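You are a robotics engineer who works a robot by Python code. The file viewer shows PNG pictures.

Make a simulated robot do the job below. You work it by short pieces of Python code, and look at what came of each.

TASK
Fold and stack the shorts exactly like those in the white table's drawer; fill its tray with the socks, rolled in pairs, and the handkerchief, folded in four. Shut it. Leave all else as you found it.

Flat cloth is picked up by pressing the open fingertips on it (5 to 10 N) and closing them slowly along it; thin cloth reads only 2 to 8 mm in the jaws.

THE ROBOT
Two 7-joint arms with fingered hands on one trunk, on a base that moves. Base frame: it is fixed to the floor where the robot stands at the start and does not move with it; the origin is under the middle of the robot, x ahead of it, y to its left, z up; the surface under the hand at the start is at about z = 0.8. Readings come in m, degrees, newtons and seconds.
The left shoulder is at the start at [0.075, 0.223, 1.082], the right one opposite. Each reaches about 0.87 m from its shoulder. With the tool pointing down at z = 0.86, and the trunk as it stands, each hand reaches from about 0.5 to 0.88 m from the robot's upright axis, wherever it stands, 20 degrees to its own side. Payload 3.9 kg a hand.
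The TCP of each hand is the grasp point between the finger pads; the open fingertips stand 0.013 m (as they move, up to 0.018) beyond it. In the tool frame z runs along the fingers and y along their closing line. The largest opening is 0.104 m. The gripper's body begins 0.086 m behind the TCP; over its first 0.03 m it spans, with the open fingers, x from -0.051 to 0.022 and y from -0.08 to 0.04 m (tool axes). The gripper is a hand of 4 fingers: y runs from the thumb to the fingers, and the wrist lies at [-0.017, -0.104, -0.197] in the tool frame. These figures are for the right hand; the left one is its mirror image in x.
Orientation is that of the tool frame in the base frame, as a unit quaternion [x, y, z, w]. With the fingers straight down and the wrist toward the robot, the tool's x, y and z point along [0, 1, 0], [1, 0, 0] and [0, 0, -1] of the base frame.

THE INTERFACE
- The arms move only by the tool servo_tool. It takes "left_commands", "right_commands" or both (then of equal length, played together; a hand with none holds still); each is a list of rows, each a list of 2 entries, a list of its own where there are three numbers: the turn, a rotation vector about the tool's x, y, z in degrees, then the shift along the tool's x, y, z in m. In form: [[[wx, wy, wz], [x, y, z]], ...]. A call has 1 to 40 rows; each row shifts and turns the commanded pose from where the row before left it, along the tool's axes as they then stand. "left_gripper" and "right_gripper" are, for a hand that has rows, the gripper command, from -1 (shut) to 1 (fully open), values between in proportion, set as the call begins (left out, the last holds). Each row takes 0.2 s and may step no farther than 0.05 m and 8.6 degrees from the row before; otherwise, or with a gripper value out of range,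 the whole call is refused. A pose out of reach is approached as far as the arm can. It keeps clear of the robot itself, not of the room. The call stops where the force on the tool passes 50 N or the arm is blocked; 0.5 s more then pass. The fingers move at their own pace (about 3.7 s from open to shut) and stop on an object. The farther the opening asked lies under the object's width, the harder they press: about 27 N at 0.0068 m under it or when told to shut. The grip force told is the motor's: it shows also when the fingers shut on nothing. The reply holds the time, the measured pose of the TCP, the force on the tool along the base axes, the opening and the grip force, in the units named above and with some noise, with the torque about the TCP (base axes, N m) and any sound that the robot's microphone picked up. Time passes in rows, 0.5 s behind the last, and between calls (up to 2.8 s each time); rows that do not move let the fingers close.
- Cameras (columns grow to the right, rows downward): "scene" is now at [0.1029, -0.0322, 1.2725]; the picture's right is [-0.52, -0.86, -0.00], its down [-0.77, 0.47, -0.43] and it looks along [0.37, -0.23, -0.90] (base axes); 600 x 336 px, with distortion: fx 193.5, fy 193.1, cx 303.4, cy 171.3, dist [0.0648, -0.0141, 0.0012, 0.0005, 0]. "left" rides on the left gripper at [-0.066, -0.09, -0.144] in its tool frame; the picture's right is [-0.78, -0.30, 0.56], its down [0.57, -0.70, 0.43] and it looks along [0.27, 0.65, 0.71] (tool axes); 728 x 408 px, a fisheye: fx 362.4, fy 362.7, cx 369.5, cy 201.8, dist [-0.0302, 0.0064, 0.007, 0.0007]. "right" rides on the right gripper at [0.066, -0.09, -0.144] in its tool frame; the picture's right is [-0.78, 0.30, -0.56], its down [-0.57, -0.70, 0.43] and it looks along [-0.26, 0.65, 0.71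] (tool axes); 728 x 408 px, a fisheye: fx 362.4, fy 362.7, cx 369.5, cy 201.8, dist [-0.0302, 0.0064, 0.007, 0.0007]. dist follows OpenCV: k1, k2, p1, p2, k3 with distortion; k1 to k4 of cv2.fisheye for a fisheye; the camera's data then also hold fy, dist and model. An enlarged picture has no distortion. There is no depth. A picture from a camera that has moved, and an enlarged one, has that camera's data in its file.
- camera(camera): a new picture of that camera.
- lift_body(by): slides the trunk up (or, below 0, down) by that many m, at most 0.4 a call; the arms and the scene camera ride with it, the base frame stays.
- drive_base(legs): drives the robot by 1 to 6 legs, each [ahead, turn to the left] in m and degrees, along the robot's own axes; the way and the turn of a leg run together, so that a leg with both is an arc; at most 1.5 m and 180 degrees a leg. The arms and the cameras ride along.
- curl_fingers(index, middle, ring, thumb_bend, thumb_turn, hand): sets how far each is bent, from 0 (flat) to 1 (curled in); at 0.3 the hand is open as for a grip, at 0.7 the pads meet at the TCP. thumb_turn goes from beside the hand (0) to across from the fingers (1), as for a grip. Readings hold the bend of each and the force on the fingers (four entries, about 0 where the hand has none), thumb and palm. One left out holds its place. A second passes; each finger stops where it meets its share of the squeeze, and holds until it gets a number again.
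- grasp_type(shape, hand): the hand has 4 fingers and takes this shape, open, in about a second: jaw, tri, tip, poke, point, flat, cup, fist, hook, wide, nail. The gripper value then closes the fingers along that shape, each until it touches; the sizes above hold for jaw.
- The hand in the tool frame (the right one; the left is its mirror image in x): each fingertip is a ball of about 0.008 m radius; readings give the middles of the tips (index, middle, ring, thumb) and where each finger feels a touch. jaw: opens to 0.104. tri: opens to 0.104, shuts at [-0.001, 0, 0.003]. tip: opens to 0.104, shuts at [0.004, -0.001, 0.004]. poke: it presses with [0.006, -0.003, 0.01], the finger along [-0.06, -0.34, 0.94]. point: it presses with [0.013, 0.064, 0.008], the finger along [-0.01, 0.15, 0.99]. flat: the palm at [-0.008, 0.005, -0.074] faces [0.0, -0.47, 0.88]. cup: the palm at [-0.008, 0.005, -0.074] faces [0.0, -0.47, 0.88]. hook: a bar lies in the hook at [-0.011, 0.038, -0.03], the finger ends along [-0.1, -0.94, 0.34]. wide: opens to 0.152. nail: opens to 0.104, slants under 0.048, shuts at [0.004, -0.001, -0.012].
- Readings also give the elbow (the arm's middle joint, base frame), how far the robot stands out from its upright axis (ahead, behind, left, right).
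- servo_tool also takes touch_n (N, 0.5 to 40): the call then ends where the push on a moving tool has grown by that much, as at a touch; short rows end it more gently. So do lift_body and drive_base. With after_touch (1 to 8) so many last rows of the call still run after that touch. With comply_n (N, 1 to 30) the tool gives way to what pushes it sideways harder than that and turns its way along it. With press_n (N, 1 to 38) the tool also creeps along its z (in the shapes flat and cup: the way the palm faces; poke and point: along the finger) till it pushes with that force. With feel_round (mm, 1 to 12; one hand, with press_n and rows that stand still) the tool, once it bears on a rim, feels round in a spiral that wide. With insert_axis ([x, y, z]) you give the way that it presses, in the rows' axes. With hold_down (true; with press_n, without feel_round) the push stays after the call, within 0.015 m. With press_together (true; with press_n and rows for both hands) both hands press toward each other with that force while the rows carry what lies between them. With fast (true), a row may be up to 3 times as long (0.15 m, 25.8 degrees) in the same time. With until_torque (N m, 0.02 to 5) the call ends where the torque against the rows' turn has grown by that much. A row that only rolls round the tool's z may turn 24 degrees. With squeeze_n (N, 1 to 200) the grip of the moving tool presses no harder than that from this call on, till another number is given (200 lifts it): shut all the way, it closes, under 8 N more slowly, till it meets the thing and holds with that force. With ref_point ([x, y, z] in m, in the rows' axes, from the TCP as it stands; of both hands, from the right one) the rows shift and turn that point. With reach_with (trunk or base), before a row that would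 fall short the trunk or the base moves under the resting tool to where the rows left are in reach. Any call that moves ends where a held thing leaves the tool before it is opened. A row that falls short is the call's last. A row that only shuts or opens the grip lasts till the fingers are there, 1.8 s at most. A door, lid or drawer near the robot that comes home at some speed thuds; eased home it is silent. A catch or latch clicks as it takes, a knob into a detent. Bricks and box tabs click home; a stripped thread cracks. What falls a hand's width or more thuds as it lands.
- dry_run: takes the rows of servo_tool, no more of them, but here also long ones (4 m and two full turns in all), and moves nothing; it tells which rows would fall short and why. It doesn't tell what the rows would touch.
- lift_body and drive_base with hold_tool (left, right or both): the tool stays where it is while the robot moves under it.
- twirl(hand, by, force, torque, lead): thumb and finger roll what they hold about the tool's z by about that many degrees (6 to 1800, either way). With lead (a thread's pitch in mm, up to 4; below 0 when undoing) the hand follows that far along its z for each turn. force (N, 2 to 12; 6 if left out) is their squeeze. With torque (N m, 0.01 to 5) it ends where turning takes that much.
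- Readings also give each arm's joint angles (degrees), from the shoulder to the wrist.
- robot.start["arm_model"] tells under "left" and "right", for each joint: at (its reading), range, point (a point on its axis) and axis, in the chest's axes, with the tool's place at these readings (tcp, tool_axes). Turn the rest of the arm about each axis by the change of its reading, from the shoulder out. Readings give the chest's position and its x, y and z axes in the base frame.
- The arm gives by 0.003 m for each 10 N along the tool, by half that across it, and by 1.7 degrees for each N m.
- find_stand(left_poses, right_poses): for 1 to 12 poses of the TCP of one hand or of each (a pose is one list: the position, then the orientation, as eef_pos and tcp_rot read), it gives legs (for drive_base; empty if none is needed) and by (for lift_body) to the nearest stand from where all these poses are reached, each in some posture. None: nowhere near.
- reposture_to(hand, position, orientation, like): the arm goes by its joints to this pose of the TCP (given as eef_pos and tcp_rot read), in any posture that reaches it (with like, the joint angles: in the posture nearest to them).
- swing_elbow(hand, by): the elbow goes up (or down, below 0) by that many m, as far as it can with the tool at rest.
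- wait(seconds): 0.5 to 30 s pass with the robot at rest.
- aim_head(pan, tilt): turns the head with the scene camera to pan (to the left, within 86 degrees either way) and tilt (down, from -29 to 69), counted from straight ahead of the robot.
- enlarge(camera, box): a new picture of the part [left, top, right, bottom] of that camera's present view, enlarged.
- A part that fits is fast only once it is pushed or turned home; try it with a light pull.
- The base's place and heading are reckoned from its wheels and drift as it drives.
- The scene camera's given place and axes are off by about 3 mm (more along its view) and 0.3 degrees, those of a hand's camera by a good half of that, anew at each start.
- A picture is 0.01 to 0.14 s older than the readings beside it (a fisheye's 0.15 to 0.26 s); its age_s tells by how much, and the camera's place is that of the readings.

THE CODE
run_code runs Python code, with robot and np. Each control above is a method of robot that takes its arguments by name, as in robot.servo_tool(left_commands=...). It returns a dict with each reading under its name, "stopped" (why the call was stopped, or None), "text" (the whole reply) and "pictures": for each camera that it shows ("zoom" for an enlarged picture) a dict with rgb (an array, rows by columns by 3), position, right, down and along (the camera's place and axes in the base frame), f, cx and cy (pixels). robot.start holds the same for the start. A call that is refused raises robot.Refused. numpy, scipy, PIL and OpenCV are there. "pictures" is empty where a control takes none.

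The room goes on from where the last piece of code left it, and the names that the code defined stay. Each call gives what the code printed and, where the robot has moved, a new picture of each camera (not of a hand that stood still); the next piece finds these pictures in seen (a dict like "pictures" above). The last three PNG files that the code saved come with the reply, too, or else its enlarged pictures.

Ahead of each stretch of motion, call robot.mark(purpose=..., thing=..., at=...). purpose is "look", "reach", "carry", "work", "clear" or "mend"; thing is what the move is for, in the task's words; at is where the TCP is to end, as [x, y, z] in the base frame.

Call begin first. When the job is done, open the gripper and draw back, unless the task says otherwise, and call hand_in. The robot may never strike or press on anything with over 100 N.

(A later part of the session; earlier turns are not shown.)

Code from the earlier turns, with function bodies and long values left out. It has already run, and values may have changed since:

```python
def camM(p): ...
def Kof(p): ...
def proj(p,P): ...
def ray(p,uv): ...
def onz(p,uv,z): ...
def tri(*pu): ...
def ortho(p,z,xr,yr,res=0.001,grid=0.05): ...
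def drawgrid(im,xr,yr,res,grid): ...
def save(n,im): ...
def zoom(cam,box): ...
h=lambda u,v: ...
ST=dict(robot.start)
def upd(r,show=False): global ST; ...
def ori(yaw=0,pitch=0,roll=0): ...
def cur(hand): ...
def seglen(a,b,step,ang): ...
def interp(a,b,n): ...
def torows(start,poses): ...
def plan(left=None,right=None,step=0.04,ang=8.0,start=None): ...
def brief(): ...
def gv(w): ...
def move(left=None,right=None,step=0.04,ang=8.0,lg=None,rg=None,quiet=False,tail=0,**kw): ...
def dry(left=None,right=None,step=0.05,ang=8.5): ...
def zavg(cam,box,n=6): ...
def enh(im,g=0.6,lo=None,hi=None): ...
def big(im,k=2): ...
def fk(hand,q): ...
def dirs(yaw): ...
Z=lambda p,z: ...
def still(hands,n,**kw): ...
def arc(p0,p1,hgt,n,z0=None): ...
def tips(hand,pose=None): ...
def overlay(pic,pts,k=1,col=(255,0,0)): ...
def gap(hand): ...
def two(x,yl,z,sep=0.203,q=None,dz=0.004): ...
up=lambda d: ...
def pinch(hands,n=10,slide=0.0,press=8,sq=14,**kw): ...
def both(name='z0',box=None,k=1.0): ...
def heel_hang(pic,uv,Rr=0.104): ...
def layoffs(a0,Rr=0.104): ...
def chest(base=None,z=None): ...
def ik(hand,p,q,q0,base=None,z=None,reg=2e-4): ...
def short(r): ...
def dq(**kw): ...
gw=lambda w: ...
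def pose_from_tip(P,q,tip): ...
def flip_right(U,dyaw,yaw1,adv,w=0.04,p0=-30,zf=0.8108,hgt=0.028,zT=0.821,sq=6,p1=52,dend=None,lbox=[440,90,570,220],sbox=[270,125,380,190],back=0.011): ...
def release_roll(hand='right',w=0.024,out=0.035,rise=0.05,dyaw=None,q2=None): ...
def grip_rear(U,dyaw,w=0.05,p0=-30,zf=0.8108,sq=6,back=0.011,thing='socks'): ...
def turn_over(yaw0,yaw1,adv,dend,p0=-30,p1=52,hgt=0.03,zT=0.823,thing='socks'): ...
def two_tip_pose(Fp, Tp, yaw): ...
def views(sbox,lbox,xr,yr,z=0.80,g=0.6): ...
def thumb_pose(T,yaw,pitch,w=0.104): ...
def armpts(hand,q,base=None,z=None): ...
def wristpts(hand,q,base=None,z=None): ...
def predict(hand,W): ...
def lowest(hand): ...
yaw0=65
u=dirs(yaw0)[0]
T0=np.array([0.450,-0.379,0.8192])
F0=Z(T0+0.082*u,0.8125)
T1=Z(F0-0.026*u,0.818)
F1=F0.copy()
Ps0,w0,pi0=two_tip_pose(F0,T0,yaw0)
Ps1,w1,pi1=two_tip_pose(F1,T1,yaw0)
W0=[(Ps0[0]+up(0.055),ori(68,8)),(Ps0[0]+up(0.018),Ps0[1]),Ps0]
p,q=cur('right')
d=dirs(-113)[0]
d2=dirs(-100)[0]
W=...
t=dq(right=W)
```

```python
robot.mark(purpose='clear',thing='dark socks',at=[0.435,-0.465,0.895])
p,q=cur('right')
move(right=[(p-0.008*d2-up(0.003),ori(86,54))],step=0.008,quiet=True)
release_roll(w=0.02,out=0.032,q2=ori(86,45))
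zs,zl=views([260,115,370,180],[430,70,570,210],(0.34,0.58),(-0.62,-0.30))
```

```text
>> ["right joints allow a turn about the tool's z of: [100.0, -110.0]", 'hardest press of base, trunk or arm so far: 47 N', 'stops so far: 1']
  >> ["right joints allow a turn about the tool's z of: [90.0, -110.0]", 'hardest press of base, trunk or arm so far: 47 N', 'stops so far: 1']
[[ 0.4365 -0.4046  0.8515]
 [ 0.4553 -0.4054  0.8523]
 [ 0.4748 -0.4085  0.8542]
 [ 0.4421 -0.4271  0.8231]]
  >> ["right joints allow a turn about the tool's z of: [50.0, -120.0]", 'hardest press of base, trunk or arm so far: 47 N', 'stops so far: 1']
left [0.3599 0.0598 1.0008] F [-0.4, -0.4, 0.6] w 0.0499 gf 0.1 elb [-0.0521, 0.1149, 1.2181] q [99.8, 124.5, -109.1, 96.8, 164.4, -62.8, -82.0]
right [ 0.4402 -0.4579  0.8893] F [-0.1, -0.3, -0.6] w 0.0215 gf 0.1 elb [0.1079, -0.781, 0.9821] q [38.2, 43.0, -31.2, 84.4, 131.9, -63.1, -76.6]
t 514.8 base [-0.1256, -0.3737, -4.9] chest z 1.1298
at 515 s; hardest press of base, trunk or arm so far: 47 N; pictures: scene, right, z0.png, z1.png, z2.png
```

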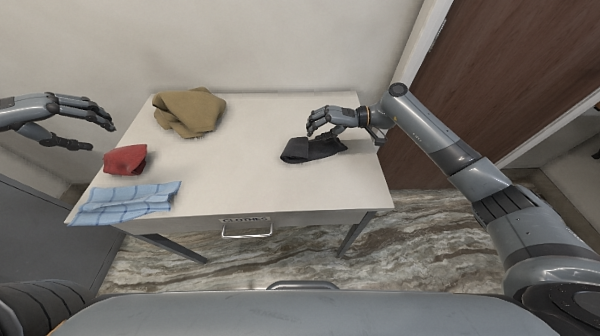

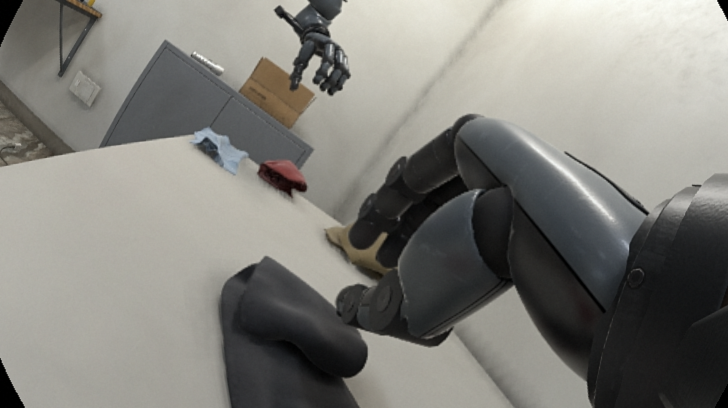

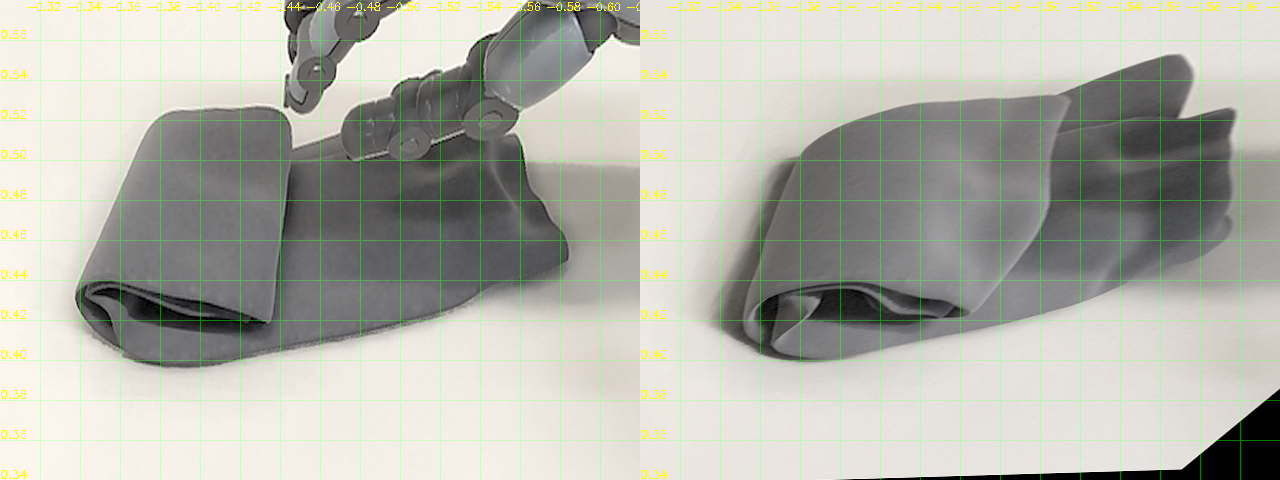

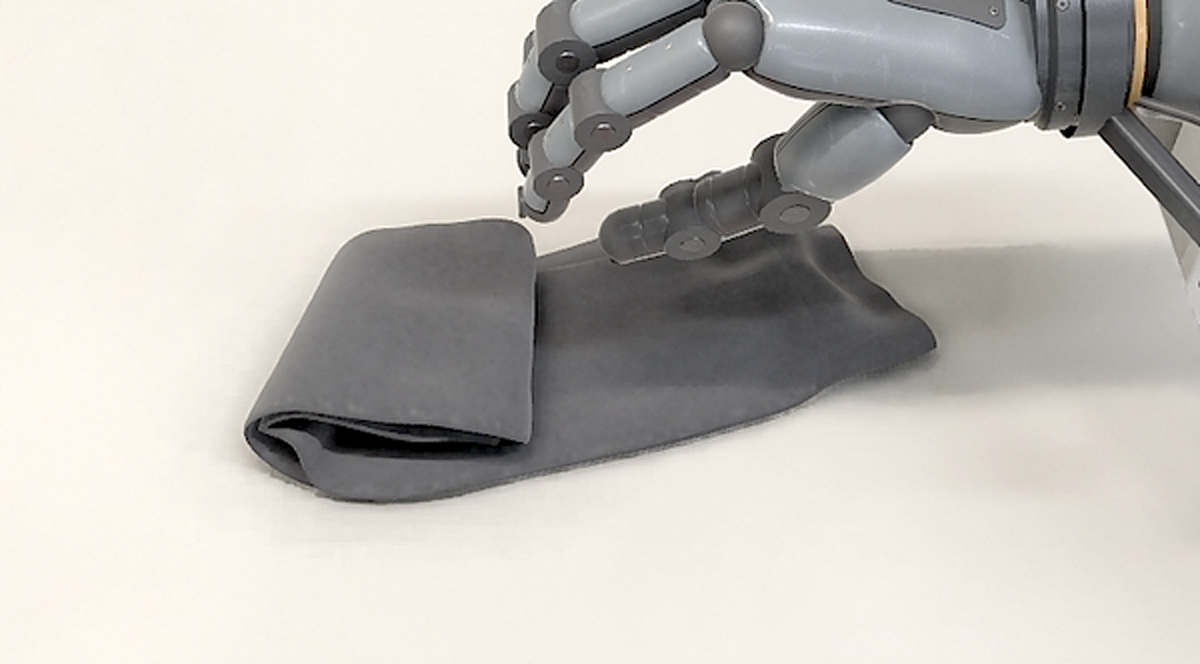

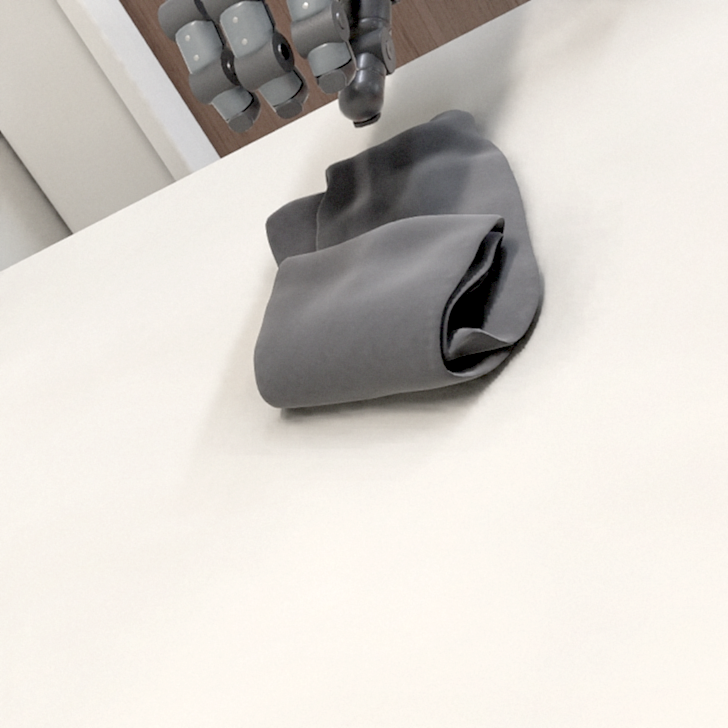

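```python
if grip_rear(np.array([0.455,-0.355,0.8]),-106,w=0.052,p0=-30,thing='dark socks'):
    i0=enh(zoom('scene',[255,120,335,170])['rgb'],0.55)
    if turn_over(74,102,0.08,-86,p0=-30,p1=53,hgt=0.03,zT=0.8225,thing='dark socks'):
        print(lowest('right'))
        save('z1',np.vstack([i0,enh(zoom('scene',[280,115,360,165])['rgb'],0.55)]))
        save('z0',np.hstack([enh(zoom('left',[440,70,560,190])['rgb'],0.55),enh(zoom('right',[220,170,440,390])['rgb'],0.5)]))
```

```text
every row is in reach
  >> ["right joints allow a turn about the tool's z of: [130.0, -40.0]", 'hardest press of base, trunk or arm so far: 47 N', 'stops so far: 1']
  >> ["right joints allow a turn about the tool's z of: [140.0, -40.0]", 'hardest press of base, trunk or arm so far: 47 N', 'stops so far: 1']
[[ 0.4322 -0.3839  0.8163]
 [ 0.4489 -0.3879  0.8146]
 [ 0.466  -0.3946  0.8199]
 [ 0.4337 -0.4066  0.8286]] [0.0259 0.0279]
every row is in reach
  >> ["right joints allow a turn about the tool's z of: [260.0, -10.0]", 'hardest press of base, trunk or arm so far: 47 N', 'stops so far: 1']
left [0.3597 0.06   1.0007] F [-0.2, -0.3, 0.5] w 0.0499 gf 0.0 elb [-0.052, 0.1149, 1.2191] q [99.8, 124.5, -109.2, 96.8, 164.5, -62.7, -82.2]
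right [ 0.4362 -0.4764  0.8411] F [-0.5, -0.2, 0.2] w 0.0 gf 6.3 elb [0.169, -0.7069, 0.993] q [50.2, 28.2, -32.2, 44.2, 137.4, -95.1, -96.5]
t 523.4 base [-0.1257, -0.3737, -4.9] chest z 1.1308
[0.993 0.936 0.875 0.875]
at 523 s; hardest press of base, trunk or arm so far: 47 N; pictures: scene, right, z1.png, z0.png
```

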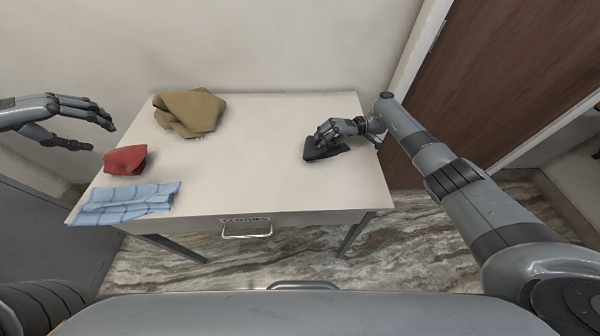

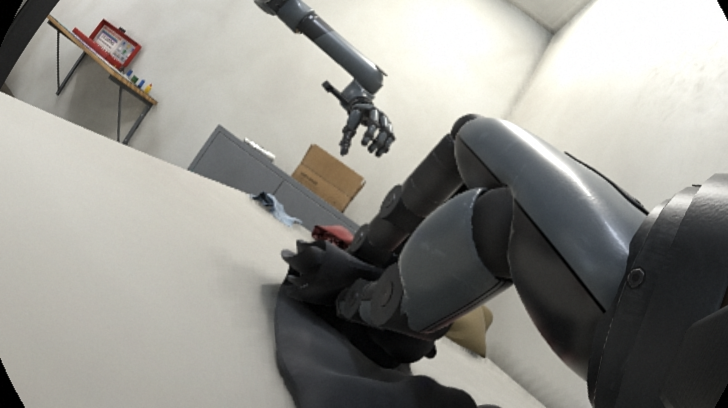

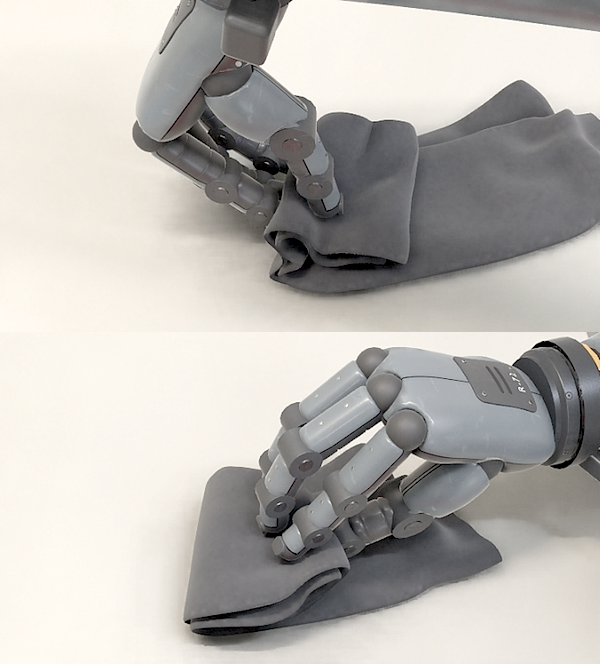

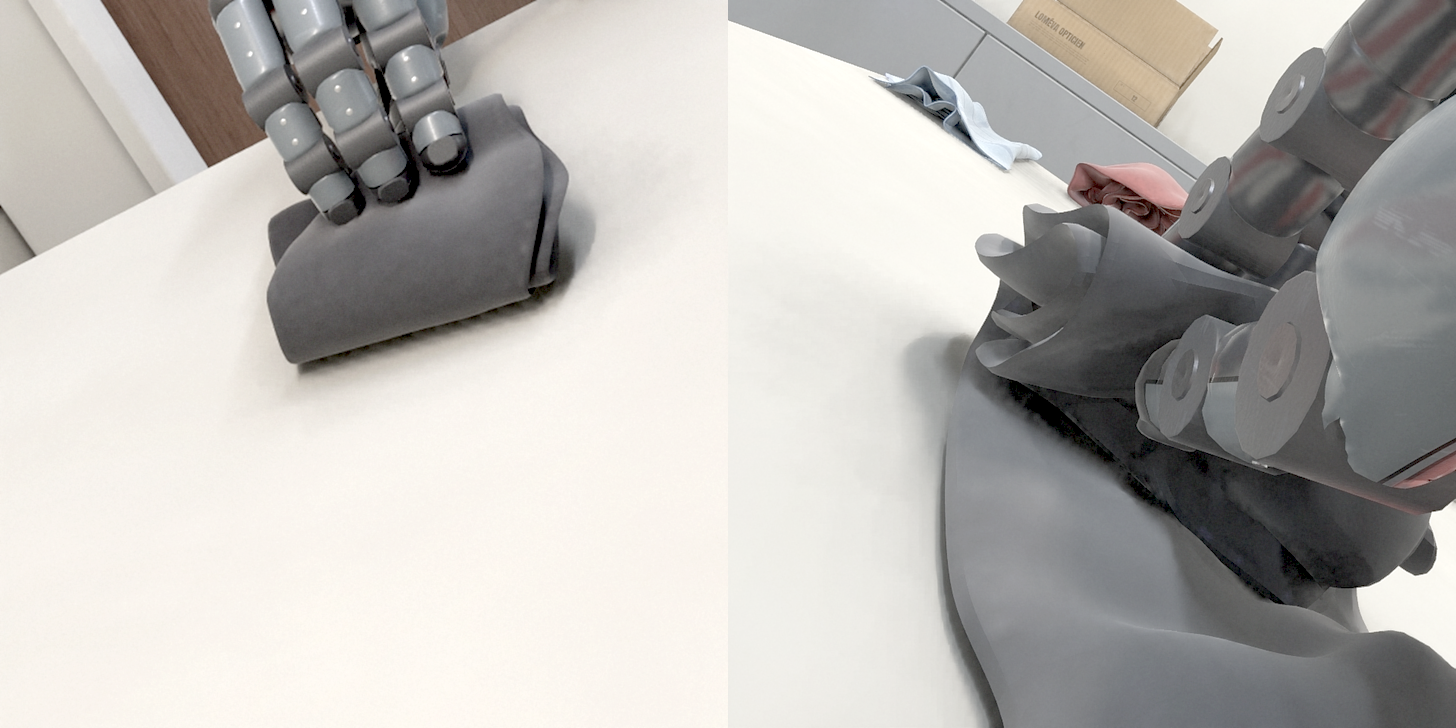

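```python
robot.mark(purpose='clear',thing='dark socks',at=[0.445,-0.51,0.90])
release_roll(w=0.026,out=0.03,q2=ori(98,42))
zs,zl=views([275,115,385,180],[440,60,570,190],(0.34,0.58),(-0.66,-0.36))
```

```text
>> ["right joints allow a turn about the tool's z of: [260.0, -20.0]", 'hardest press of base, trunk or arm so far: 47 N', 'stops so far: 1']
[[ 0.4239 -0.4595  0.8618]
 [ 0.4436 -0.4553  0.8613]
 [ 0.4635 -0.4538  0.8635]
 [ 0.4385 -0.4837  0.8269]]
  >> ["right joints allow a turn about the tool's z of: [70.0, -90.0]", 'hardest press of base, trunk or arm so far: 47 N', 'stops so far: 1']
left [0.3598 0.0598 1.0009] F [-0.4, -0.4, 0.4] w 0.0499 gf 0.1 elb [-0.0519, 0.1148, 1.2181] q [99.8, 124.5, -109.1, 96.8, 164.4, -62.8, -82.0]
right [ 0.4424 -0.5085  0.8986] F [-0.5, 0.1, -0.6] w 0.0273 gf 0.2 elb [0.145, -0.7702, 1.0192] q [48.9, 42.7, -34.7, 67.1, 137.0, -83.7, -83.3]
t 525.8 base [-0.1256, -0.3737, -4.9] chest z 1.13
at 526 s; hardest press of base, trunk or arm so far: 47 N; pictures: scene, right, z0.png, z1.png, z2.png
```

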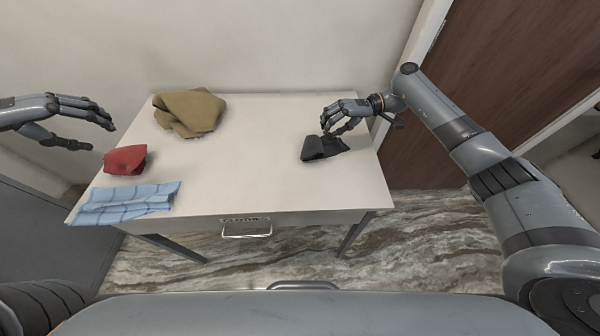

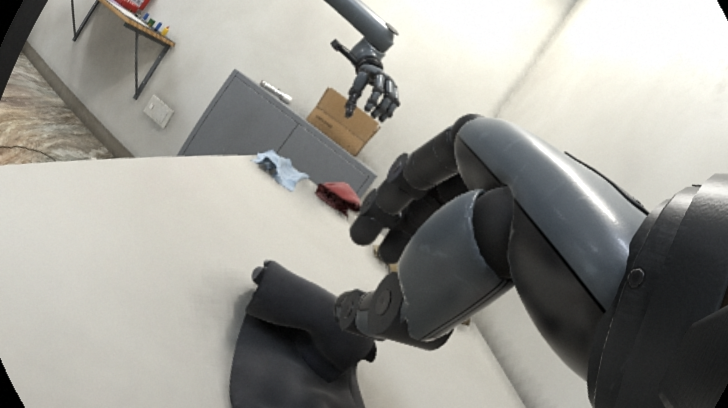

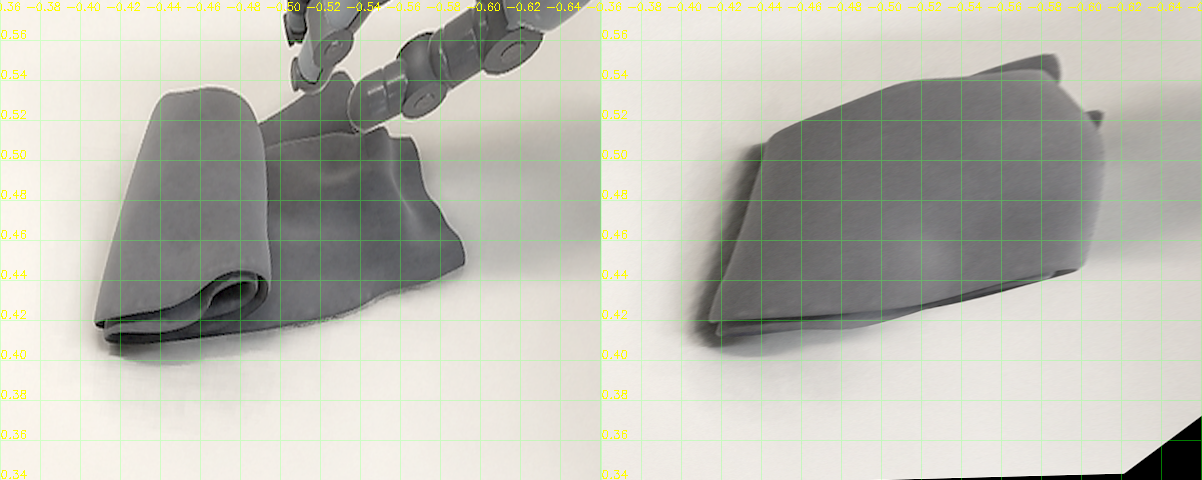

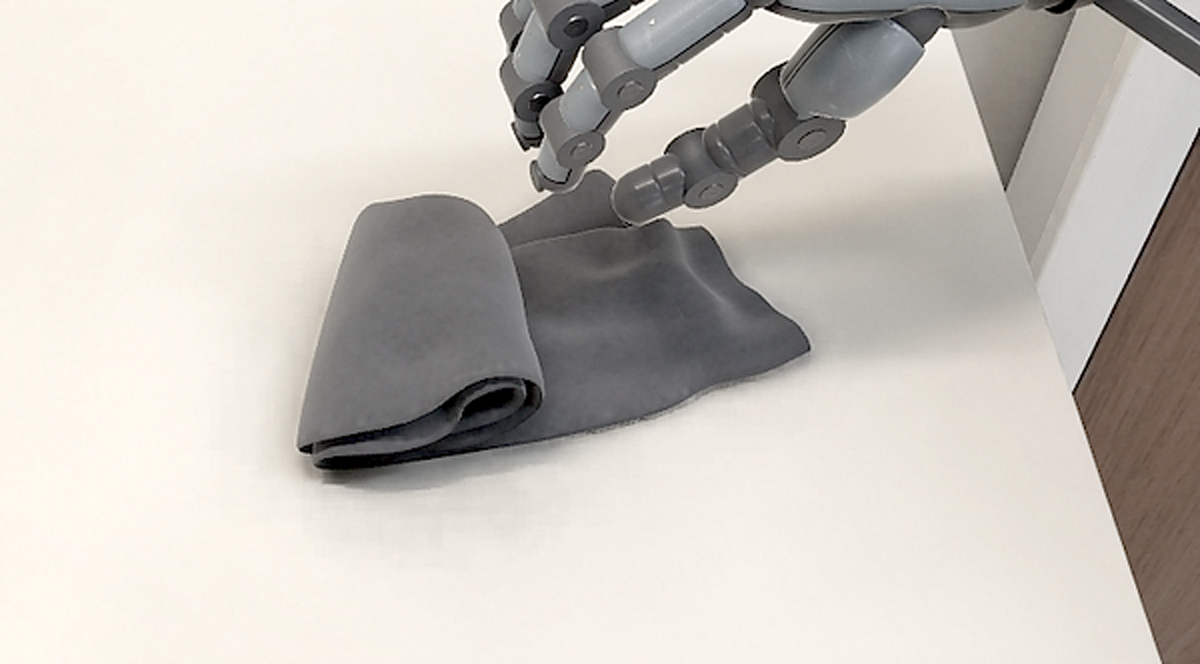

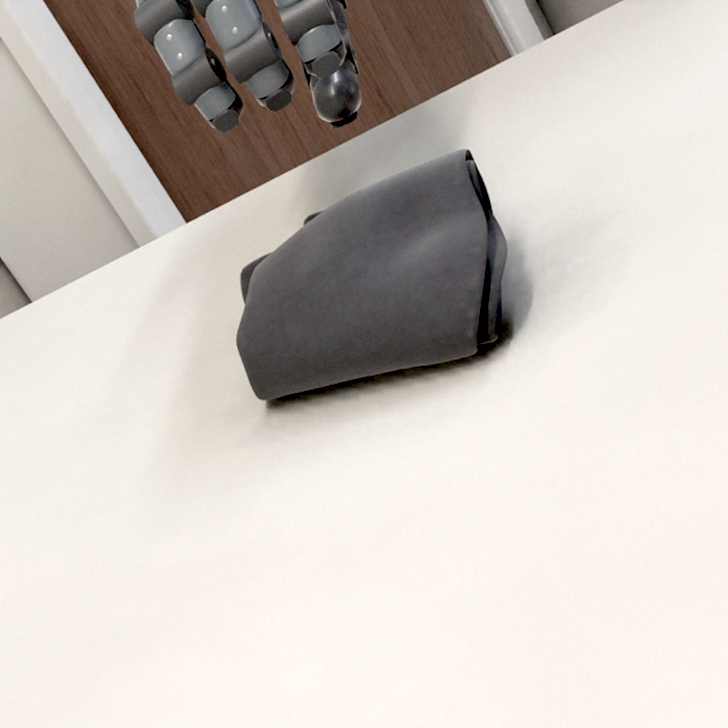

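```python
if grip_rear(np.array([0.456,-0.420,0.8]),-101,w=0.052,p0=-32,thing='dark socks'):
    i0=enh(zoom('scene',[275,120,355,170])['rgb'],0.55)
    ok=turn_over(79,100,0.092,-80,p0=-32,p1=52,hgt=0.034,zT=0.824,thing='dark socks')
    if not ok: ok=turn_over(79,94,0.092,-80,p0=-32,p1=48,hgt=0.034,zT=0.824,thing='dark socks')
    if ok:
        print(lowest('right'))
        save('z1',np.vstack([i0,enh(zoom('scene',[295,115,375,165])['rgb'],0.55)]))
        save('z0',np.hstack([enh(zoom('left',[440,60,560,180])['rgb'],0.55),enh(zoom('right',[220,170,440,390])['rgb'],0.5)]))
```

```text
every row is in reach
  >> ["right joints allow a turn about the tool's z of: [160.0, -40.0]", 'hardest press of base, trunk or arm so far: 47 N', 'stops so far: 1']
  >> ["right joints allow a turn about the tool's z of: [160.0, -50.0]", 'hardest press of base, trunk or arm so far: 47 N', 'stops so far: 1']
[[ 0.4361 -0.4457  0.8147]
 [ 0.4526 -0.4515  0.8145]
 [ 0.4701 -0.4564  0.8199]
 [ 0.4375 -0.4738  0.8306]] [0.0324 0.0314]
every row is in reach
  >> ["right joints allow a turn about the tool's z of: [250.0, 0.0]", 'hardest press of base, trunk or arm so far: 47 N', 'stops so far: 1']
left [0.3597 0.0601 1.0006] F [-0.2, -0.2, 0.3] w 0.0499 gf 0.2 elb [-0.0519, 0.1148, 1.2181] q [99.8, 124.6, -109.1, 96.8, 164.4, -62.8, -82.0]
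right [ 0.4519 -0.5533  0.8463] F [0.1, -0.2, -0.4] w 0.0 gf 6.2 elb [0.192, -0.701, 1.029] q [58.2, 28.7, -30.4, 24.1, 135.4, -106.3, -102.3]
t 534.5 base [-0.1256, -0.3737, -4.9] chest z 1.1299
[1.029 0.945 0.884 0.883]
at 535 s; hardest press of base, trunk or arm so far: 47 N; pictures: scene, right, z1.png, z0.png
```

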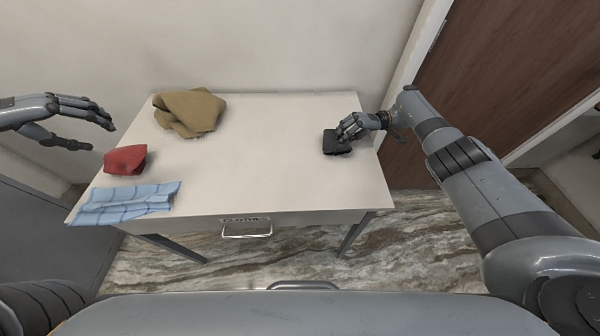

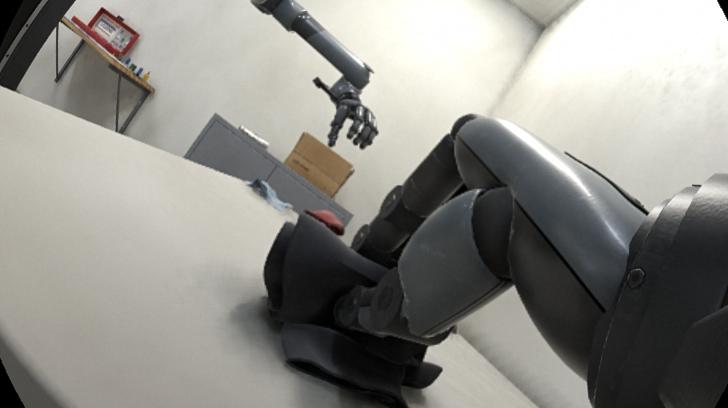

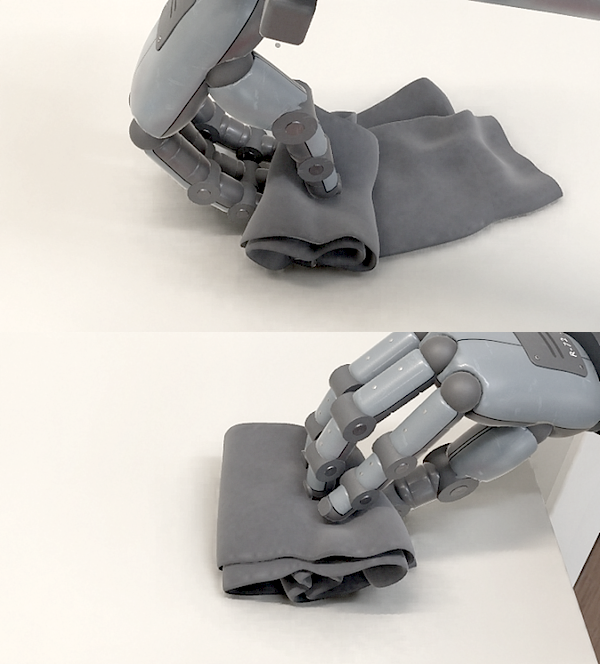

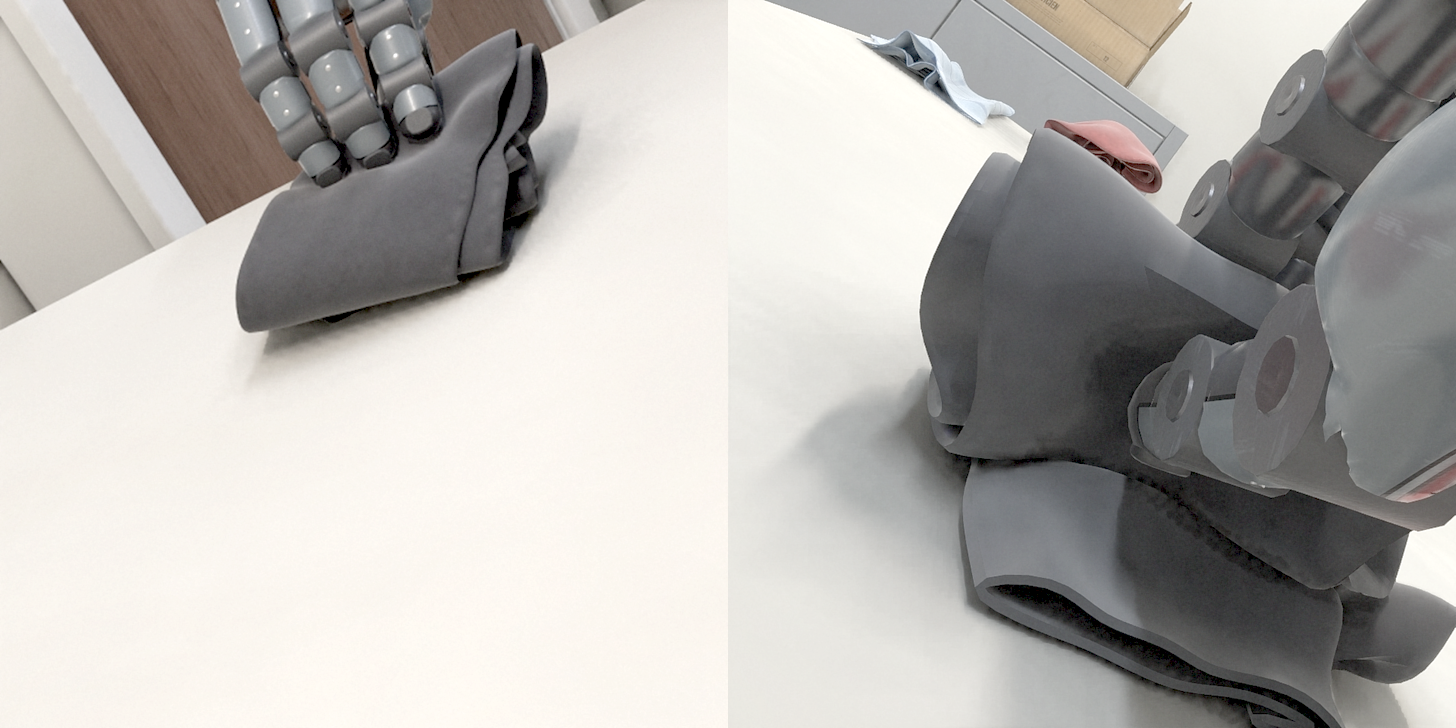

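```python
p,q=cur('right')
W=[(np.array([0.45,-0.45,0.843]),ori(92,50)),(np.array([0.44,-0.28,0.842]),ori(75,47)),(np.array([0.425,-0.12,0.842]),ori(50,45)),(np.array([0.42,-0.03,0.842]),ori(25,45))]
print(dq(right=W)); print(predict('right',W))
q_=np.array(ST['right_joint angles'])
for p_,r_ in W:
    q_,e1,e2=ik('right',p_,r_,q_); print(np.round(q_),np.round(wristpts('right',q_)[0],3).tolist(),round(e1,4))
```

```text
right hand would fall short: row 10 (row 10: the arm would meet the robot's body; short by 0.006 m and 2.0 degrees; the last pose is in reach with the trunk moved by -0.05 m; with reach_with the robot looks for a place from which 
(array([0.969, 0.951, 0.889, 0.886]), array([ 63., -18., -71.,  58., 152.,  54., -93.]))
[ 44.  34. -34.  63. 137. -76. -90.] [[0.142, -0.737, 0.977], [0.475, -0.664, 0.951], [0.474, -0.667, 0.889], [0.473, -0.612, 0.886]] 0.0
[ 45.  32. -53.  88. 129. -27. -76.] [[0.145, -0.723, 0.969], [0.387, -0.482, 0.959], [0.401, -0.492, 0.9], [0.415, -0.439, 0.894]] 0.0
[ 63.  13. -75.  84. 162.  26. -96.] [[0.202, -0.613, 1.009], [0.311, -0.291, 0.968], [0.301, -0.294, 0.907], [0.336, -0.252, 0.899]] 0.0
[ 63. -18. -71.  58. 152.  54. -93.] [[0.157, -0.465, 0.997], [0.243, -0.135, 0.968], [0.234, -0.135, 0.907], [0.284, -0.112, 0.899]] 0.0
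at 535 s; hardest press of base, trunk or arm so far: 47 N; pictures: scene
```

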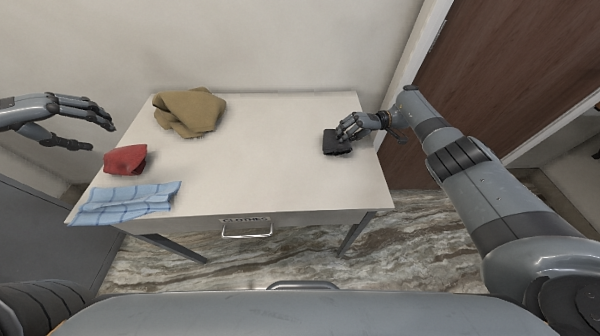

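```python
robot.mark(purpose='clear',thing='dark sock roll',at=[0.47,-0.68,0.97])
release_roll(w=0.032,out=0.03,q2=ori(94,40))
WR=[(np.array([0.48,-0.72,0.98]),ori(70,20))]
WL=[(np.array([0.42,-0.25,0.97]),ori(-70,8)),(np.array([0.452,-0.50,0.90]),ori(-90,-5))]
t=dq(left=WL,right=WR); print(t, predict('left',WL))
if 'every row is in reach' in t:
    robot.mark(purpose='reach',thing='dark sock roll',at=[0.455,-0.53,0.82])
    move(left=WL,right=WR,step=0.04,lg=1,squeeze_n=200)
    zs=zoom('scene',[285,110,395,175]); zr=zoom('right',[100,120,340,360])
    xr=(0.36,0.56); yr=(-0.64,-0.42)
    pl=robot.camera(camera='left')['pictures']['left']
    save('z0',enh(np.hstack([ortho(p_,0.805,xr,yr,0.0005,0.02) for p_ in (zs,pl,zr)]),0.55)); save('z1',big(enh(zs['rgb'],0.55))); save('z2',enh(zr['rgb'],0.55))
```

```text
>> ["right joints allow a turn about the tool's z of: [250.0, 0.0]", 'hardest press of base, trunk or arm so far: 47 N', 'stops so far: 1']
[[ 0.4385 -0.5314  0.8699]
 [ 0.4585 -0.5289  0.8693]
 [ 0.4794 -0.5279  0.8713]
 [ 0.4523 -0.5601  0.8315]]
  >> ["right joints allow a turn about the tool's z of: [80.0, -30.0]", 'hardest press of base, trunk or arm so far: 47 N', 'stops so far: 1']
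left [0.3597 0.0598 1.0008] F [0.0, -0.6, 0.8] w 0.0499 gf 0.1 elb [-0.052, 0.1151, 1.219] q [99.8, 124.5, -109.2, 96.8, 164.4, -62.8, -82.1]
right [ 0.4573 -0.5848  0.9043] F [-0.4, -0.2, -0.3] w 0.0313 gf 0.0 elb [0.1409, -0.787, 1.0399] q [51.0, 47.6, -34.5, 59.5, 138.8, -88.7, -86.2]
t 537.3 base [-0.1256, -0.3737, -4.9] chest z 1.1303
every row is in reach (array([1.244, 1.125, 1.105, 1.058]), array([ 107.,   32., -106.,   81.,  138.,  -40.,  -38.]))
  >> ["left joints allow a turn about the tool's z of: [50.0, -40.0]", "right joints allow a turn about the tool's z of: [240.0, -50.0]", 'hardest press of base, trunk or arm so far: 47 N', 'stops so far: 1']
left [ 0.4523 -0.5     0.8992] F [-0.3, 0.1, -0.3] w 0.096 gf 0.1 elb [0.2649, -0.1479, 1.215] q [100.1, 34.5, -96.5, 82.1, 124.8, -43.7, -31.7]
right [ 0.4804 -0.7209  0.9784] F [0.1, -0.1, -0.3] w 0.0313 gf 0.1 elb [0.09, -0.8488, 1.111] q [53.3, 68.8, -35.9, 72.2, 130.3, -75.9, -65.4]
t 541.4 base [-0.1256, -0.3737, -4.9] chest z 1.1304
at 542 s; hardest press of base, trunk or arm so far: 47 N; pictures: scene, right, left, z0.png, z1.png, z2.png
```

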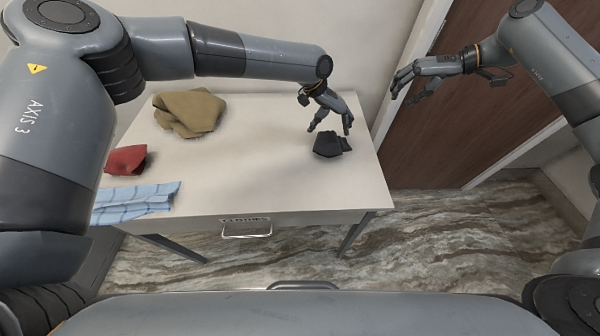

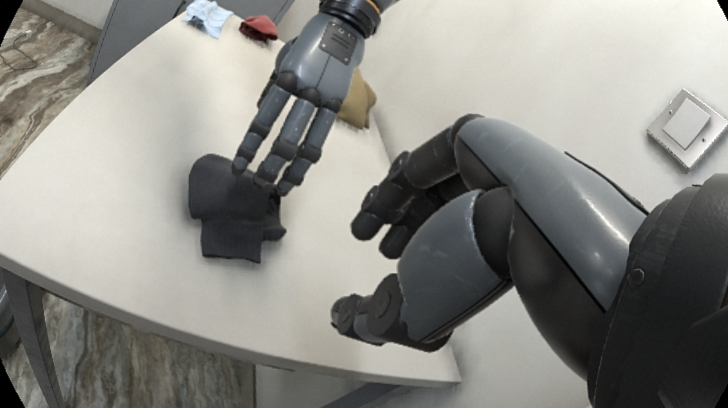

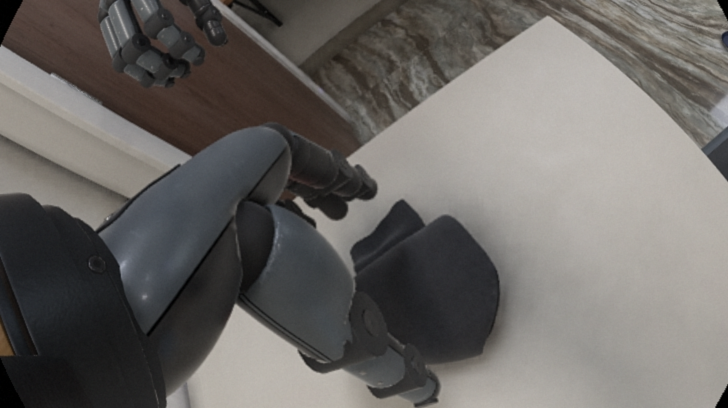

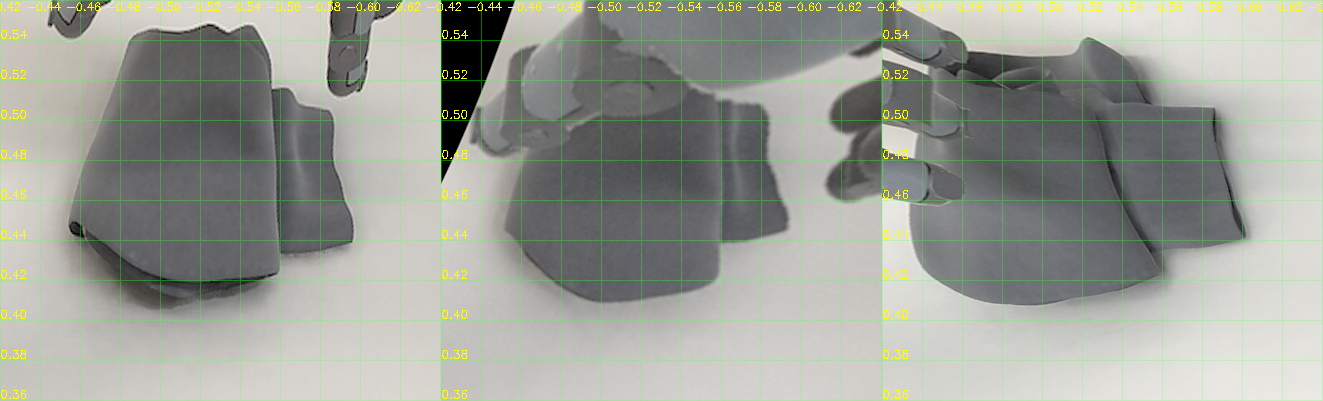

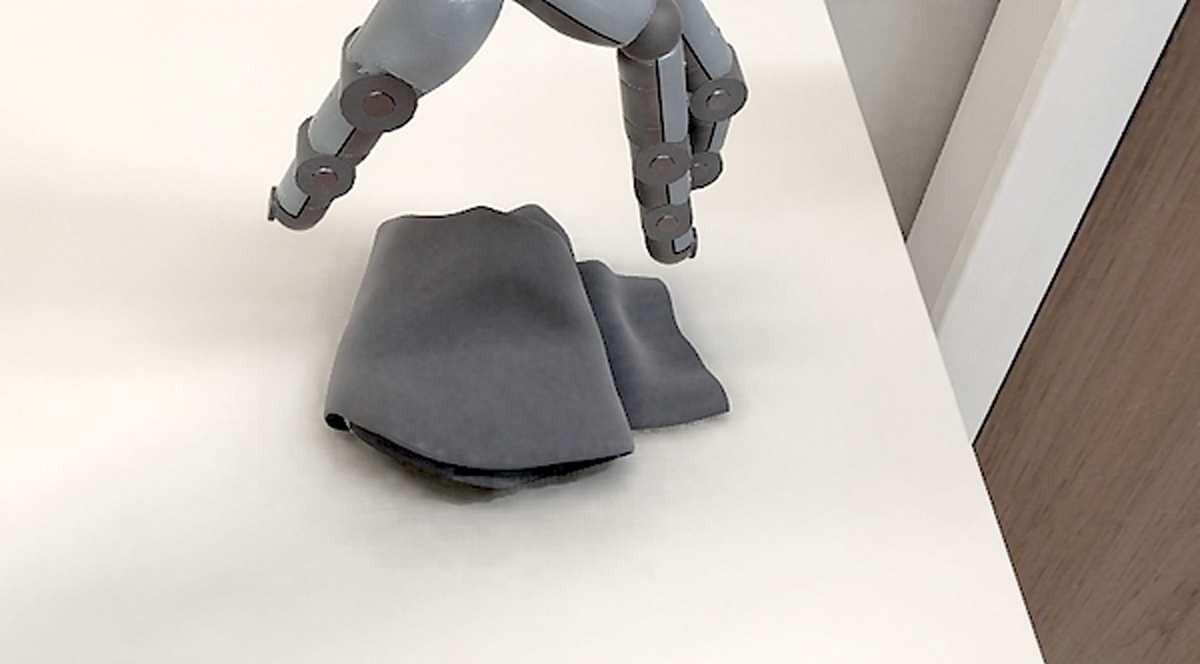

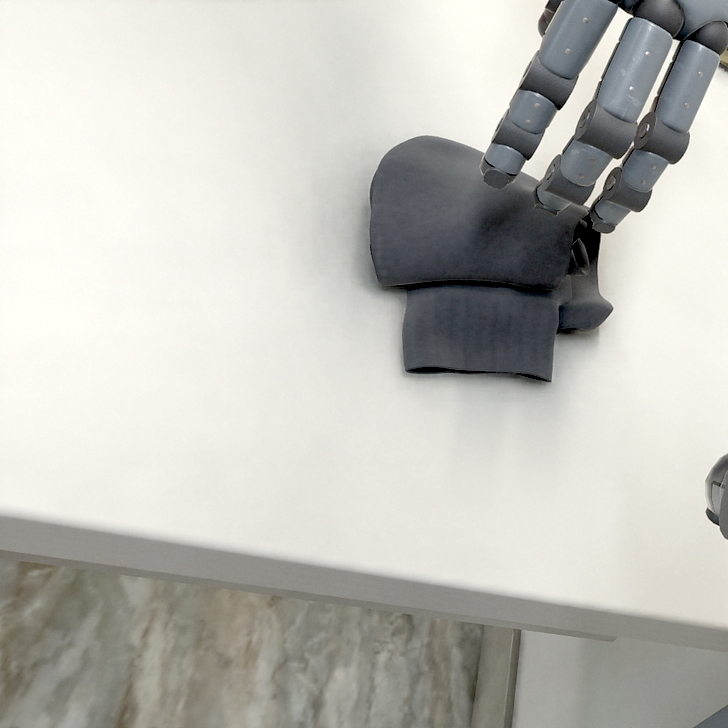

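```python
r=upd(robot.grasp_type(shape='wide',hand='left'))
q=ori(-93,-9); Fm=np.array([0.474,-0.586,0.8075])
P0,_=pose_from_tip(Fm,q,[0.0109,0.0685,-0.0011])
P1,_=pose_from_tip(Fm+np.array([0.001,0.010,0.0008]),q,[0.0109,0.02,0.004])
t=dq(left=[(P0+up(0.06),q),(P0,q),(P1,q)]); print(t,predict('left',[(P0,q),(P1,q)]))
if 'every row is in reach' in t:
    move(left=[(P0+up(0.06),q),(P0+up(0.015),q),(P0,q)],step=[0.005,0.015,0.008],lg=gw(0.122),quiet=True); print(tips('left'),ST['left_ft_force'])
    robot.mark(purpose='work',thing='dark sock roll',at=[float(x) for x in P1])
    move(left=[(P1,q)],step=np.linalg.norm(P1-P0)/12*1.001,lg=-1,squeeze_n=4,tail=4)
    print(tips('left'),gap('left'))
    save('z1',big(enh(zoom('scene',[290,110,380,170])['rgb'],0.55))); save('z2',enh(zoom('right',[140,120,340,320])['rgb'],0.55))
```

```text
every row is in reach (array([1.144, 1.044, 1.026, 0.977]), array([ 92.,  14., -95.,  57., 122., -48., -39.]))
  >> ["left joints allow a turn about the tool's z of: [20.0, -30.0]", 'hardest press of base, trunk or arm so far: 47 N', 'stops so far: 1']
[[ 0.4505 -0.5841  0.8101]
 [ 0.4737 -0.5851  0.8078]
 [ 0.499  -0.588   0.8122]
 [ 0.4701 -0.4495  0.8319]] [0.0, 0.1, 1.4]
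  >> ['left_mean force: [-0.48, -0.23, 4.94]', 'right_mean force: [-0.19, -0.24, -0.28]', "left joints allow a turn about the tool's z of: [10.0, -40.0]", 'hardest press of base, trunk or arm so far: 47 N', 'stops so far: 1']
left [ 0.4645 -0.5567  0.817 ] F [-0.1, 0.1, 3.7] w 0.0278 gf 0.1 elb [0.2629, -0.238, 1.1428] q [91.7, 13.4, -94.6, 56.6, 120.7, -48.8, -38.6]
right [ 0.4801 -0.7211  0.9786] F [-0.1, -0.2, -0.2] w 0.0313 gf 0.1 elb [0.0901, -0.8491, 1.111] q [53.3, 68.8, -35.9, 72.2, 130.3, -75.8, -65.5]
t 551.5 base [-0.1256, -0.3737, -4.9] chest z 1.1309
[[ 0.4546 -0.5759  0.8102]
 [ 0.4744 -0.5719  0.8104]
 [ 0.4948 -0.571   0.8152]
 [ 0.4654 -0.5286  0.8186]] [0.0492 0.045 ]
at 552 s; hardest press of base, trunk or arm so far: 47 N; pictures: scene, left, z1.png, z2.png
```

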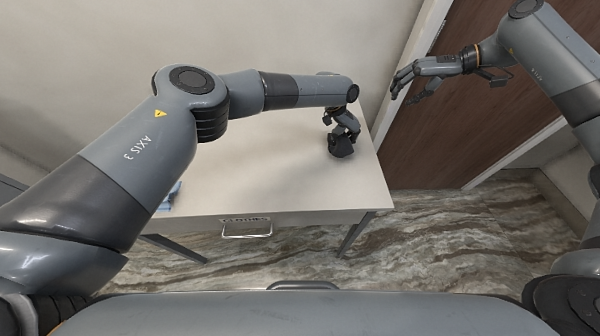

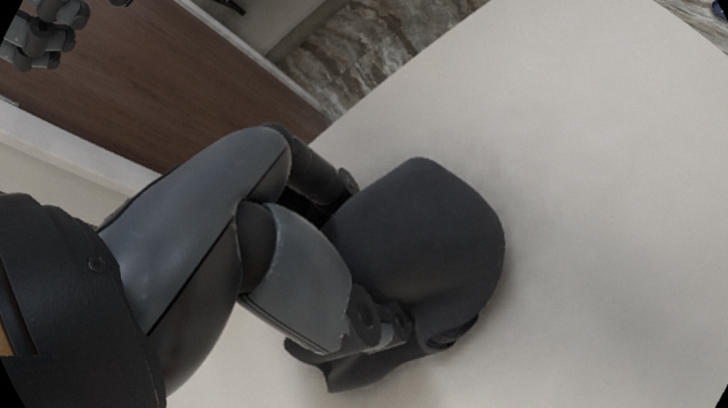

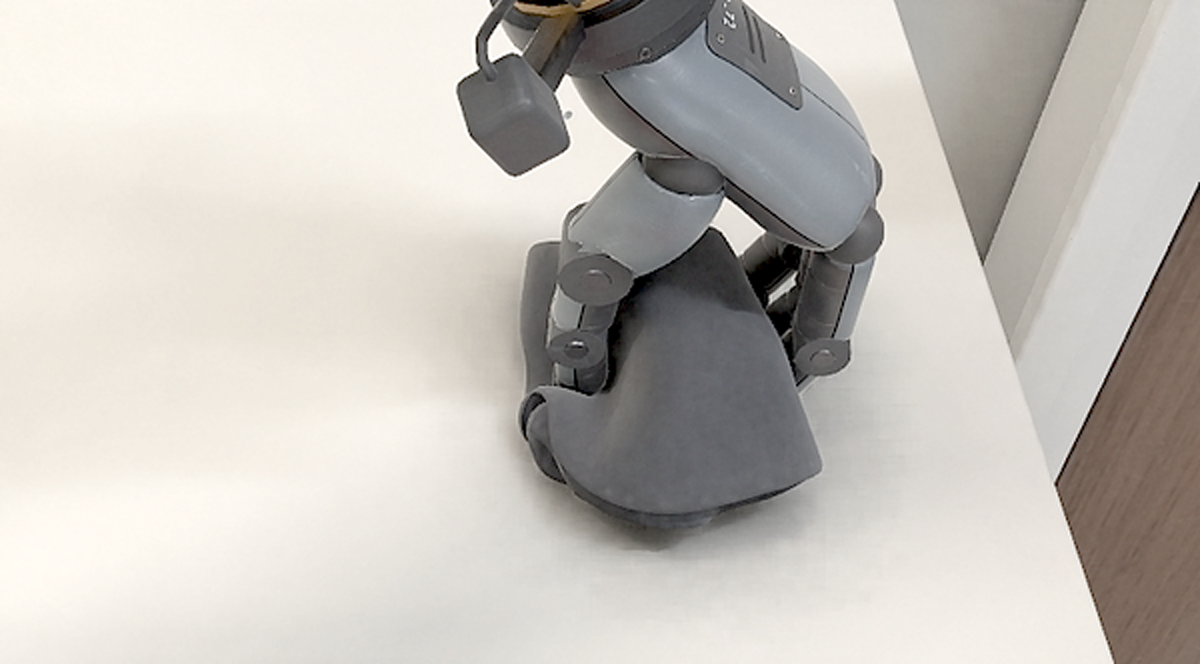

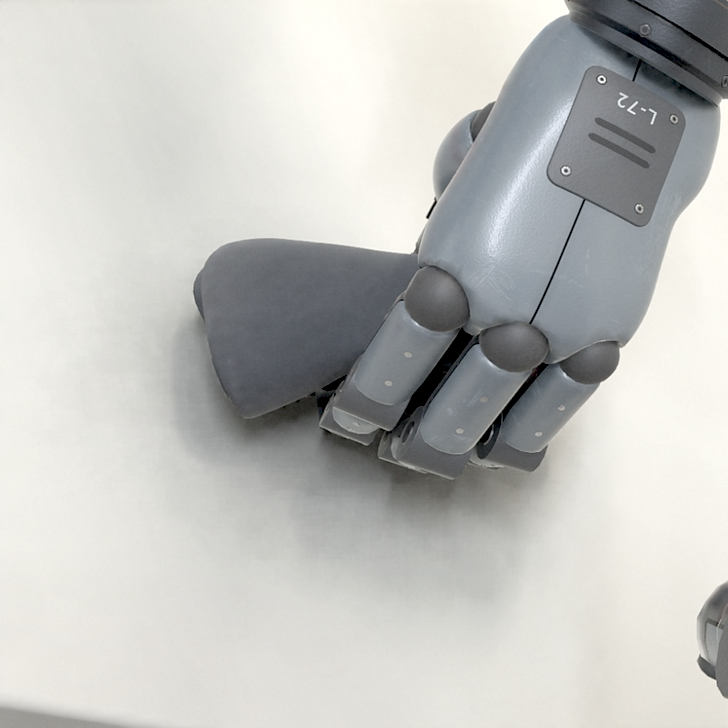

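```python
p,q=cur('left')
move(left=[(p+up(0.001),q)],step=0.001,tail=4,quiet=True); print(gap('left'),ST['left_grip_force'])
if ST['left_grip_force']<2.5: still(['left'],3); print(gap('left'),ST['left_grip_force'])
qe=ori(0,-6)
W=[(p+up(0.03),q),(np.array([0.46,-0.45,0.885]),ori(-85,-6)),(np.array([0.44,-0.2,0.90]),ori(-45,-6)),(np.array([0.425,-0.03,0.875]),ori(-5,-6)),(np.array([0.425,0.005,0.84]),qe),(np.array([0.425,0.005,0.82]),qe)]
t=dq(left=W); print(t,predict('left',W))
if 'every row is in reach' in t and ST['left_grip_force']>2.5:
    robot.mark(purpose='carry',thing='dark sock roll',at=[0.425,0.005,0.82])
    move(left=W[:4],step=[0.015,0.035,0.045,0.04])
    save('z1',big(enh(zoom('scene',[90,80,250,210])['rgb'],0.6)))
```

```text
>> ['left_mean force: [-0.41, 0.45, 2.56]', 'right_mean force: [-0.2, -0.3, -0.35]', "left joints allow a turn about the tool's z of: [10.0, -40.0]", 'hardest press of base, trunk or arm so far: 47 N', 'stops so far: 1']
[0.0321 0.0322] 4.4
every row is in reach (array([1.162, 0.999, 1.026, 0.979]), array([  85.,  102., -120.,  118.,   54.,  -28.,   61.]))
  >> ["left joints allow a turn about the tool's z of: [200.0, -140.0]", 'hardest press of base, trunk or arm so far: 47 N', 'stops so far: 1']
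left [ 0.4261 -0.0297  0.8732] F [-0.1, 0.1, -0.8] w 0.0026 gf 3.9 elb [0.045, 0.1071, 1.228] q [99.6, 104.5, -124.1, 122.8, 65.6, -35.2, 49.4]
right [ 0.4806 -0.7214  0.978 ] F [-0.5, -0.3, -0.1] w 0.0313 gf 0.1 elb [0.09, -0.8491, 1.1099] q [53.4, 68.9, -35.9, 72.2, 130.4, -75.9, -65.3]
t 558.4 base [-0.1256, -0.3737, -4.9] chest z 1.1294
at 558 s; hardest press of base, trunk or arm so far: 47 N; pictures: scene, left, z1.png
```

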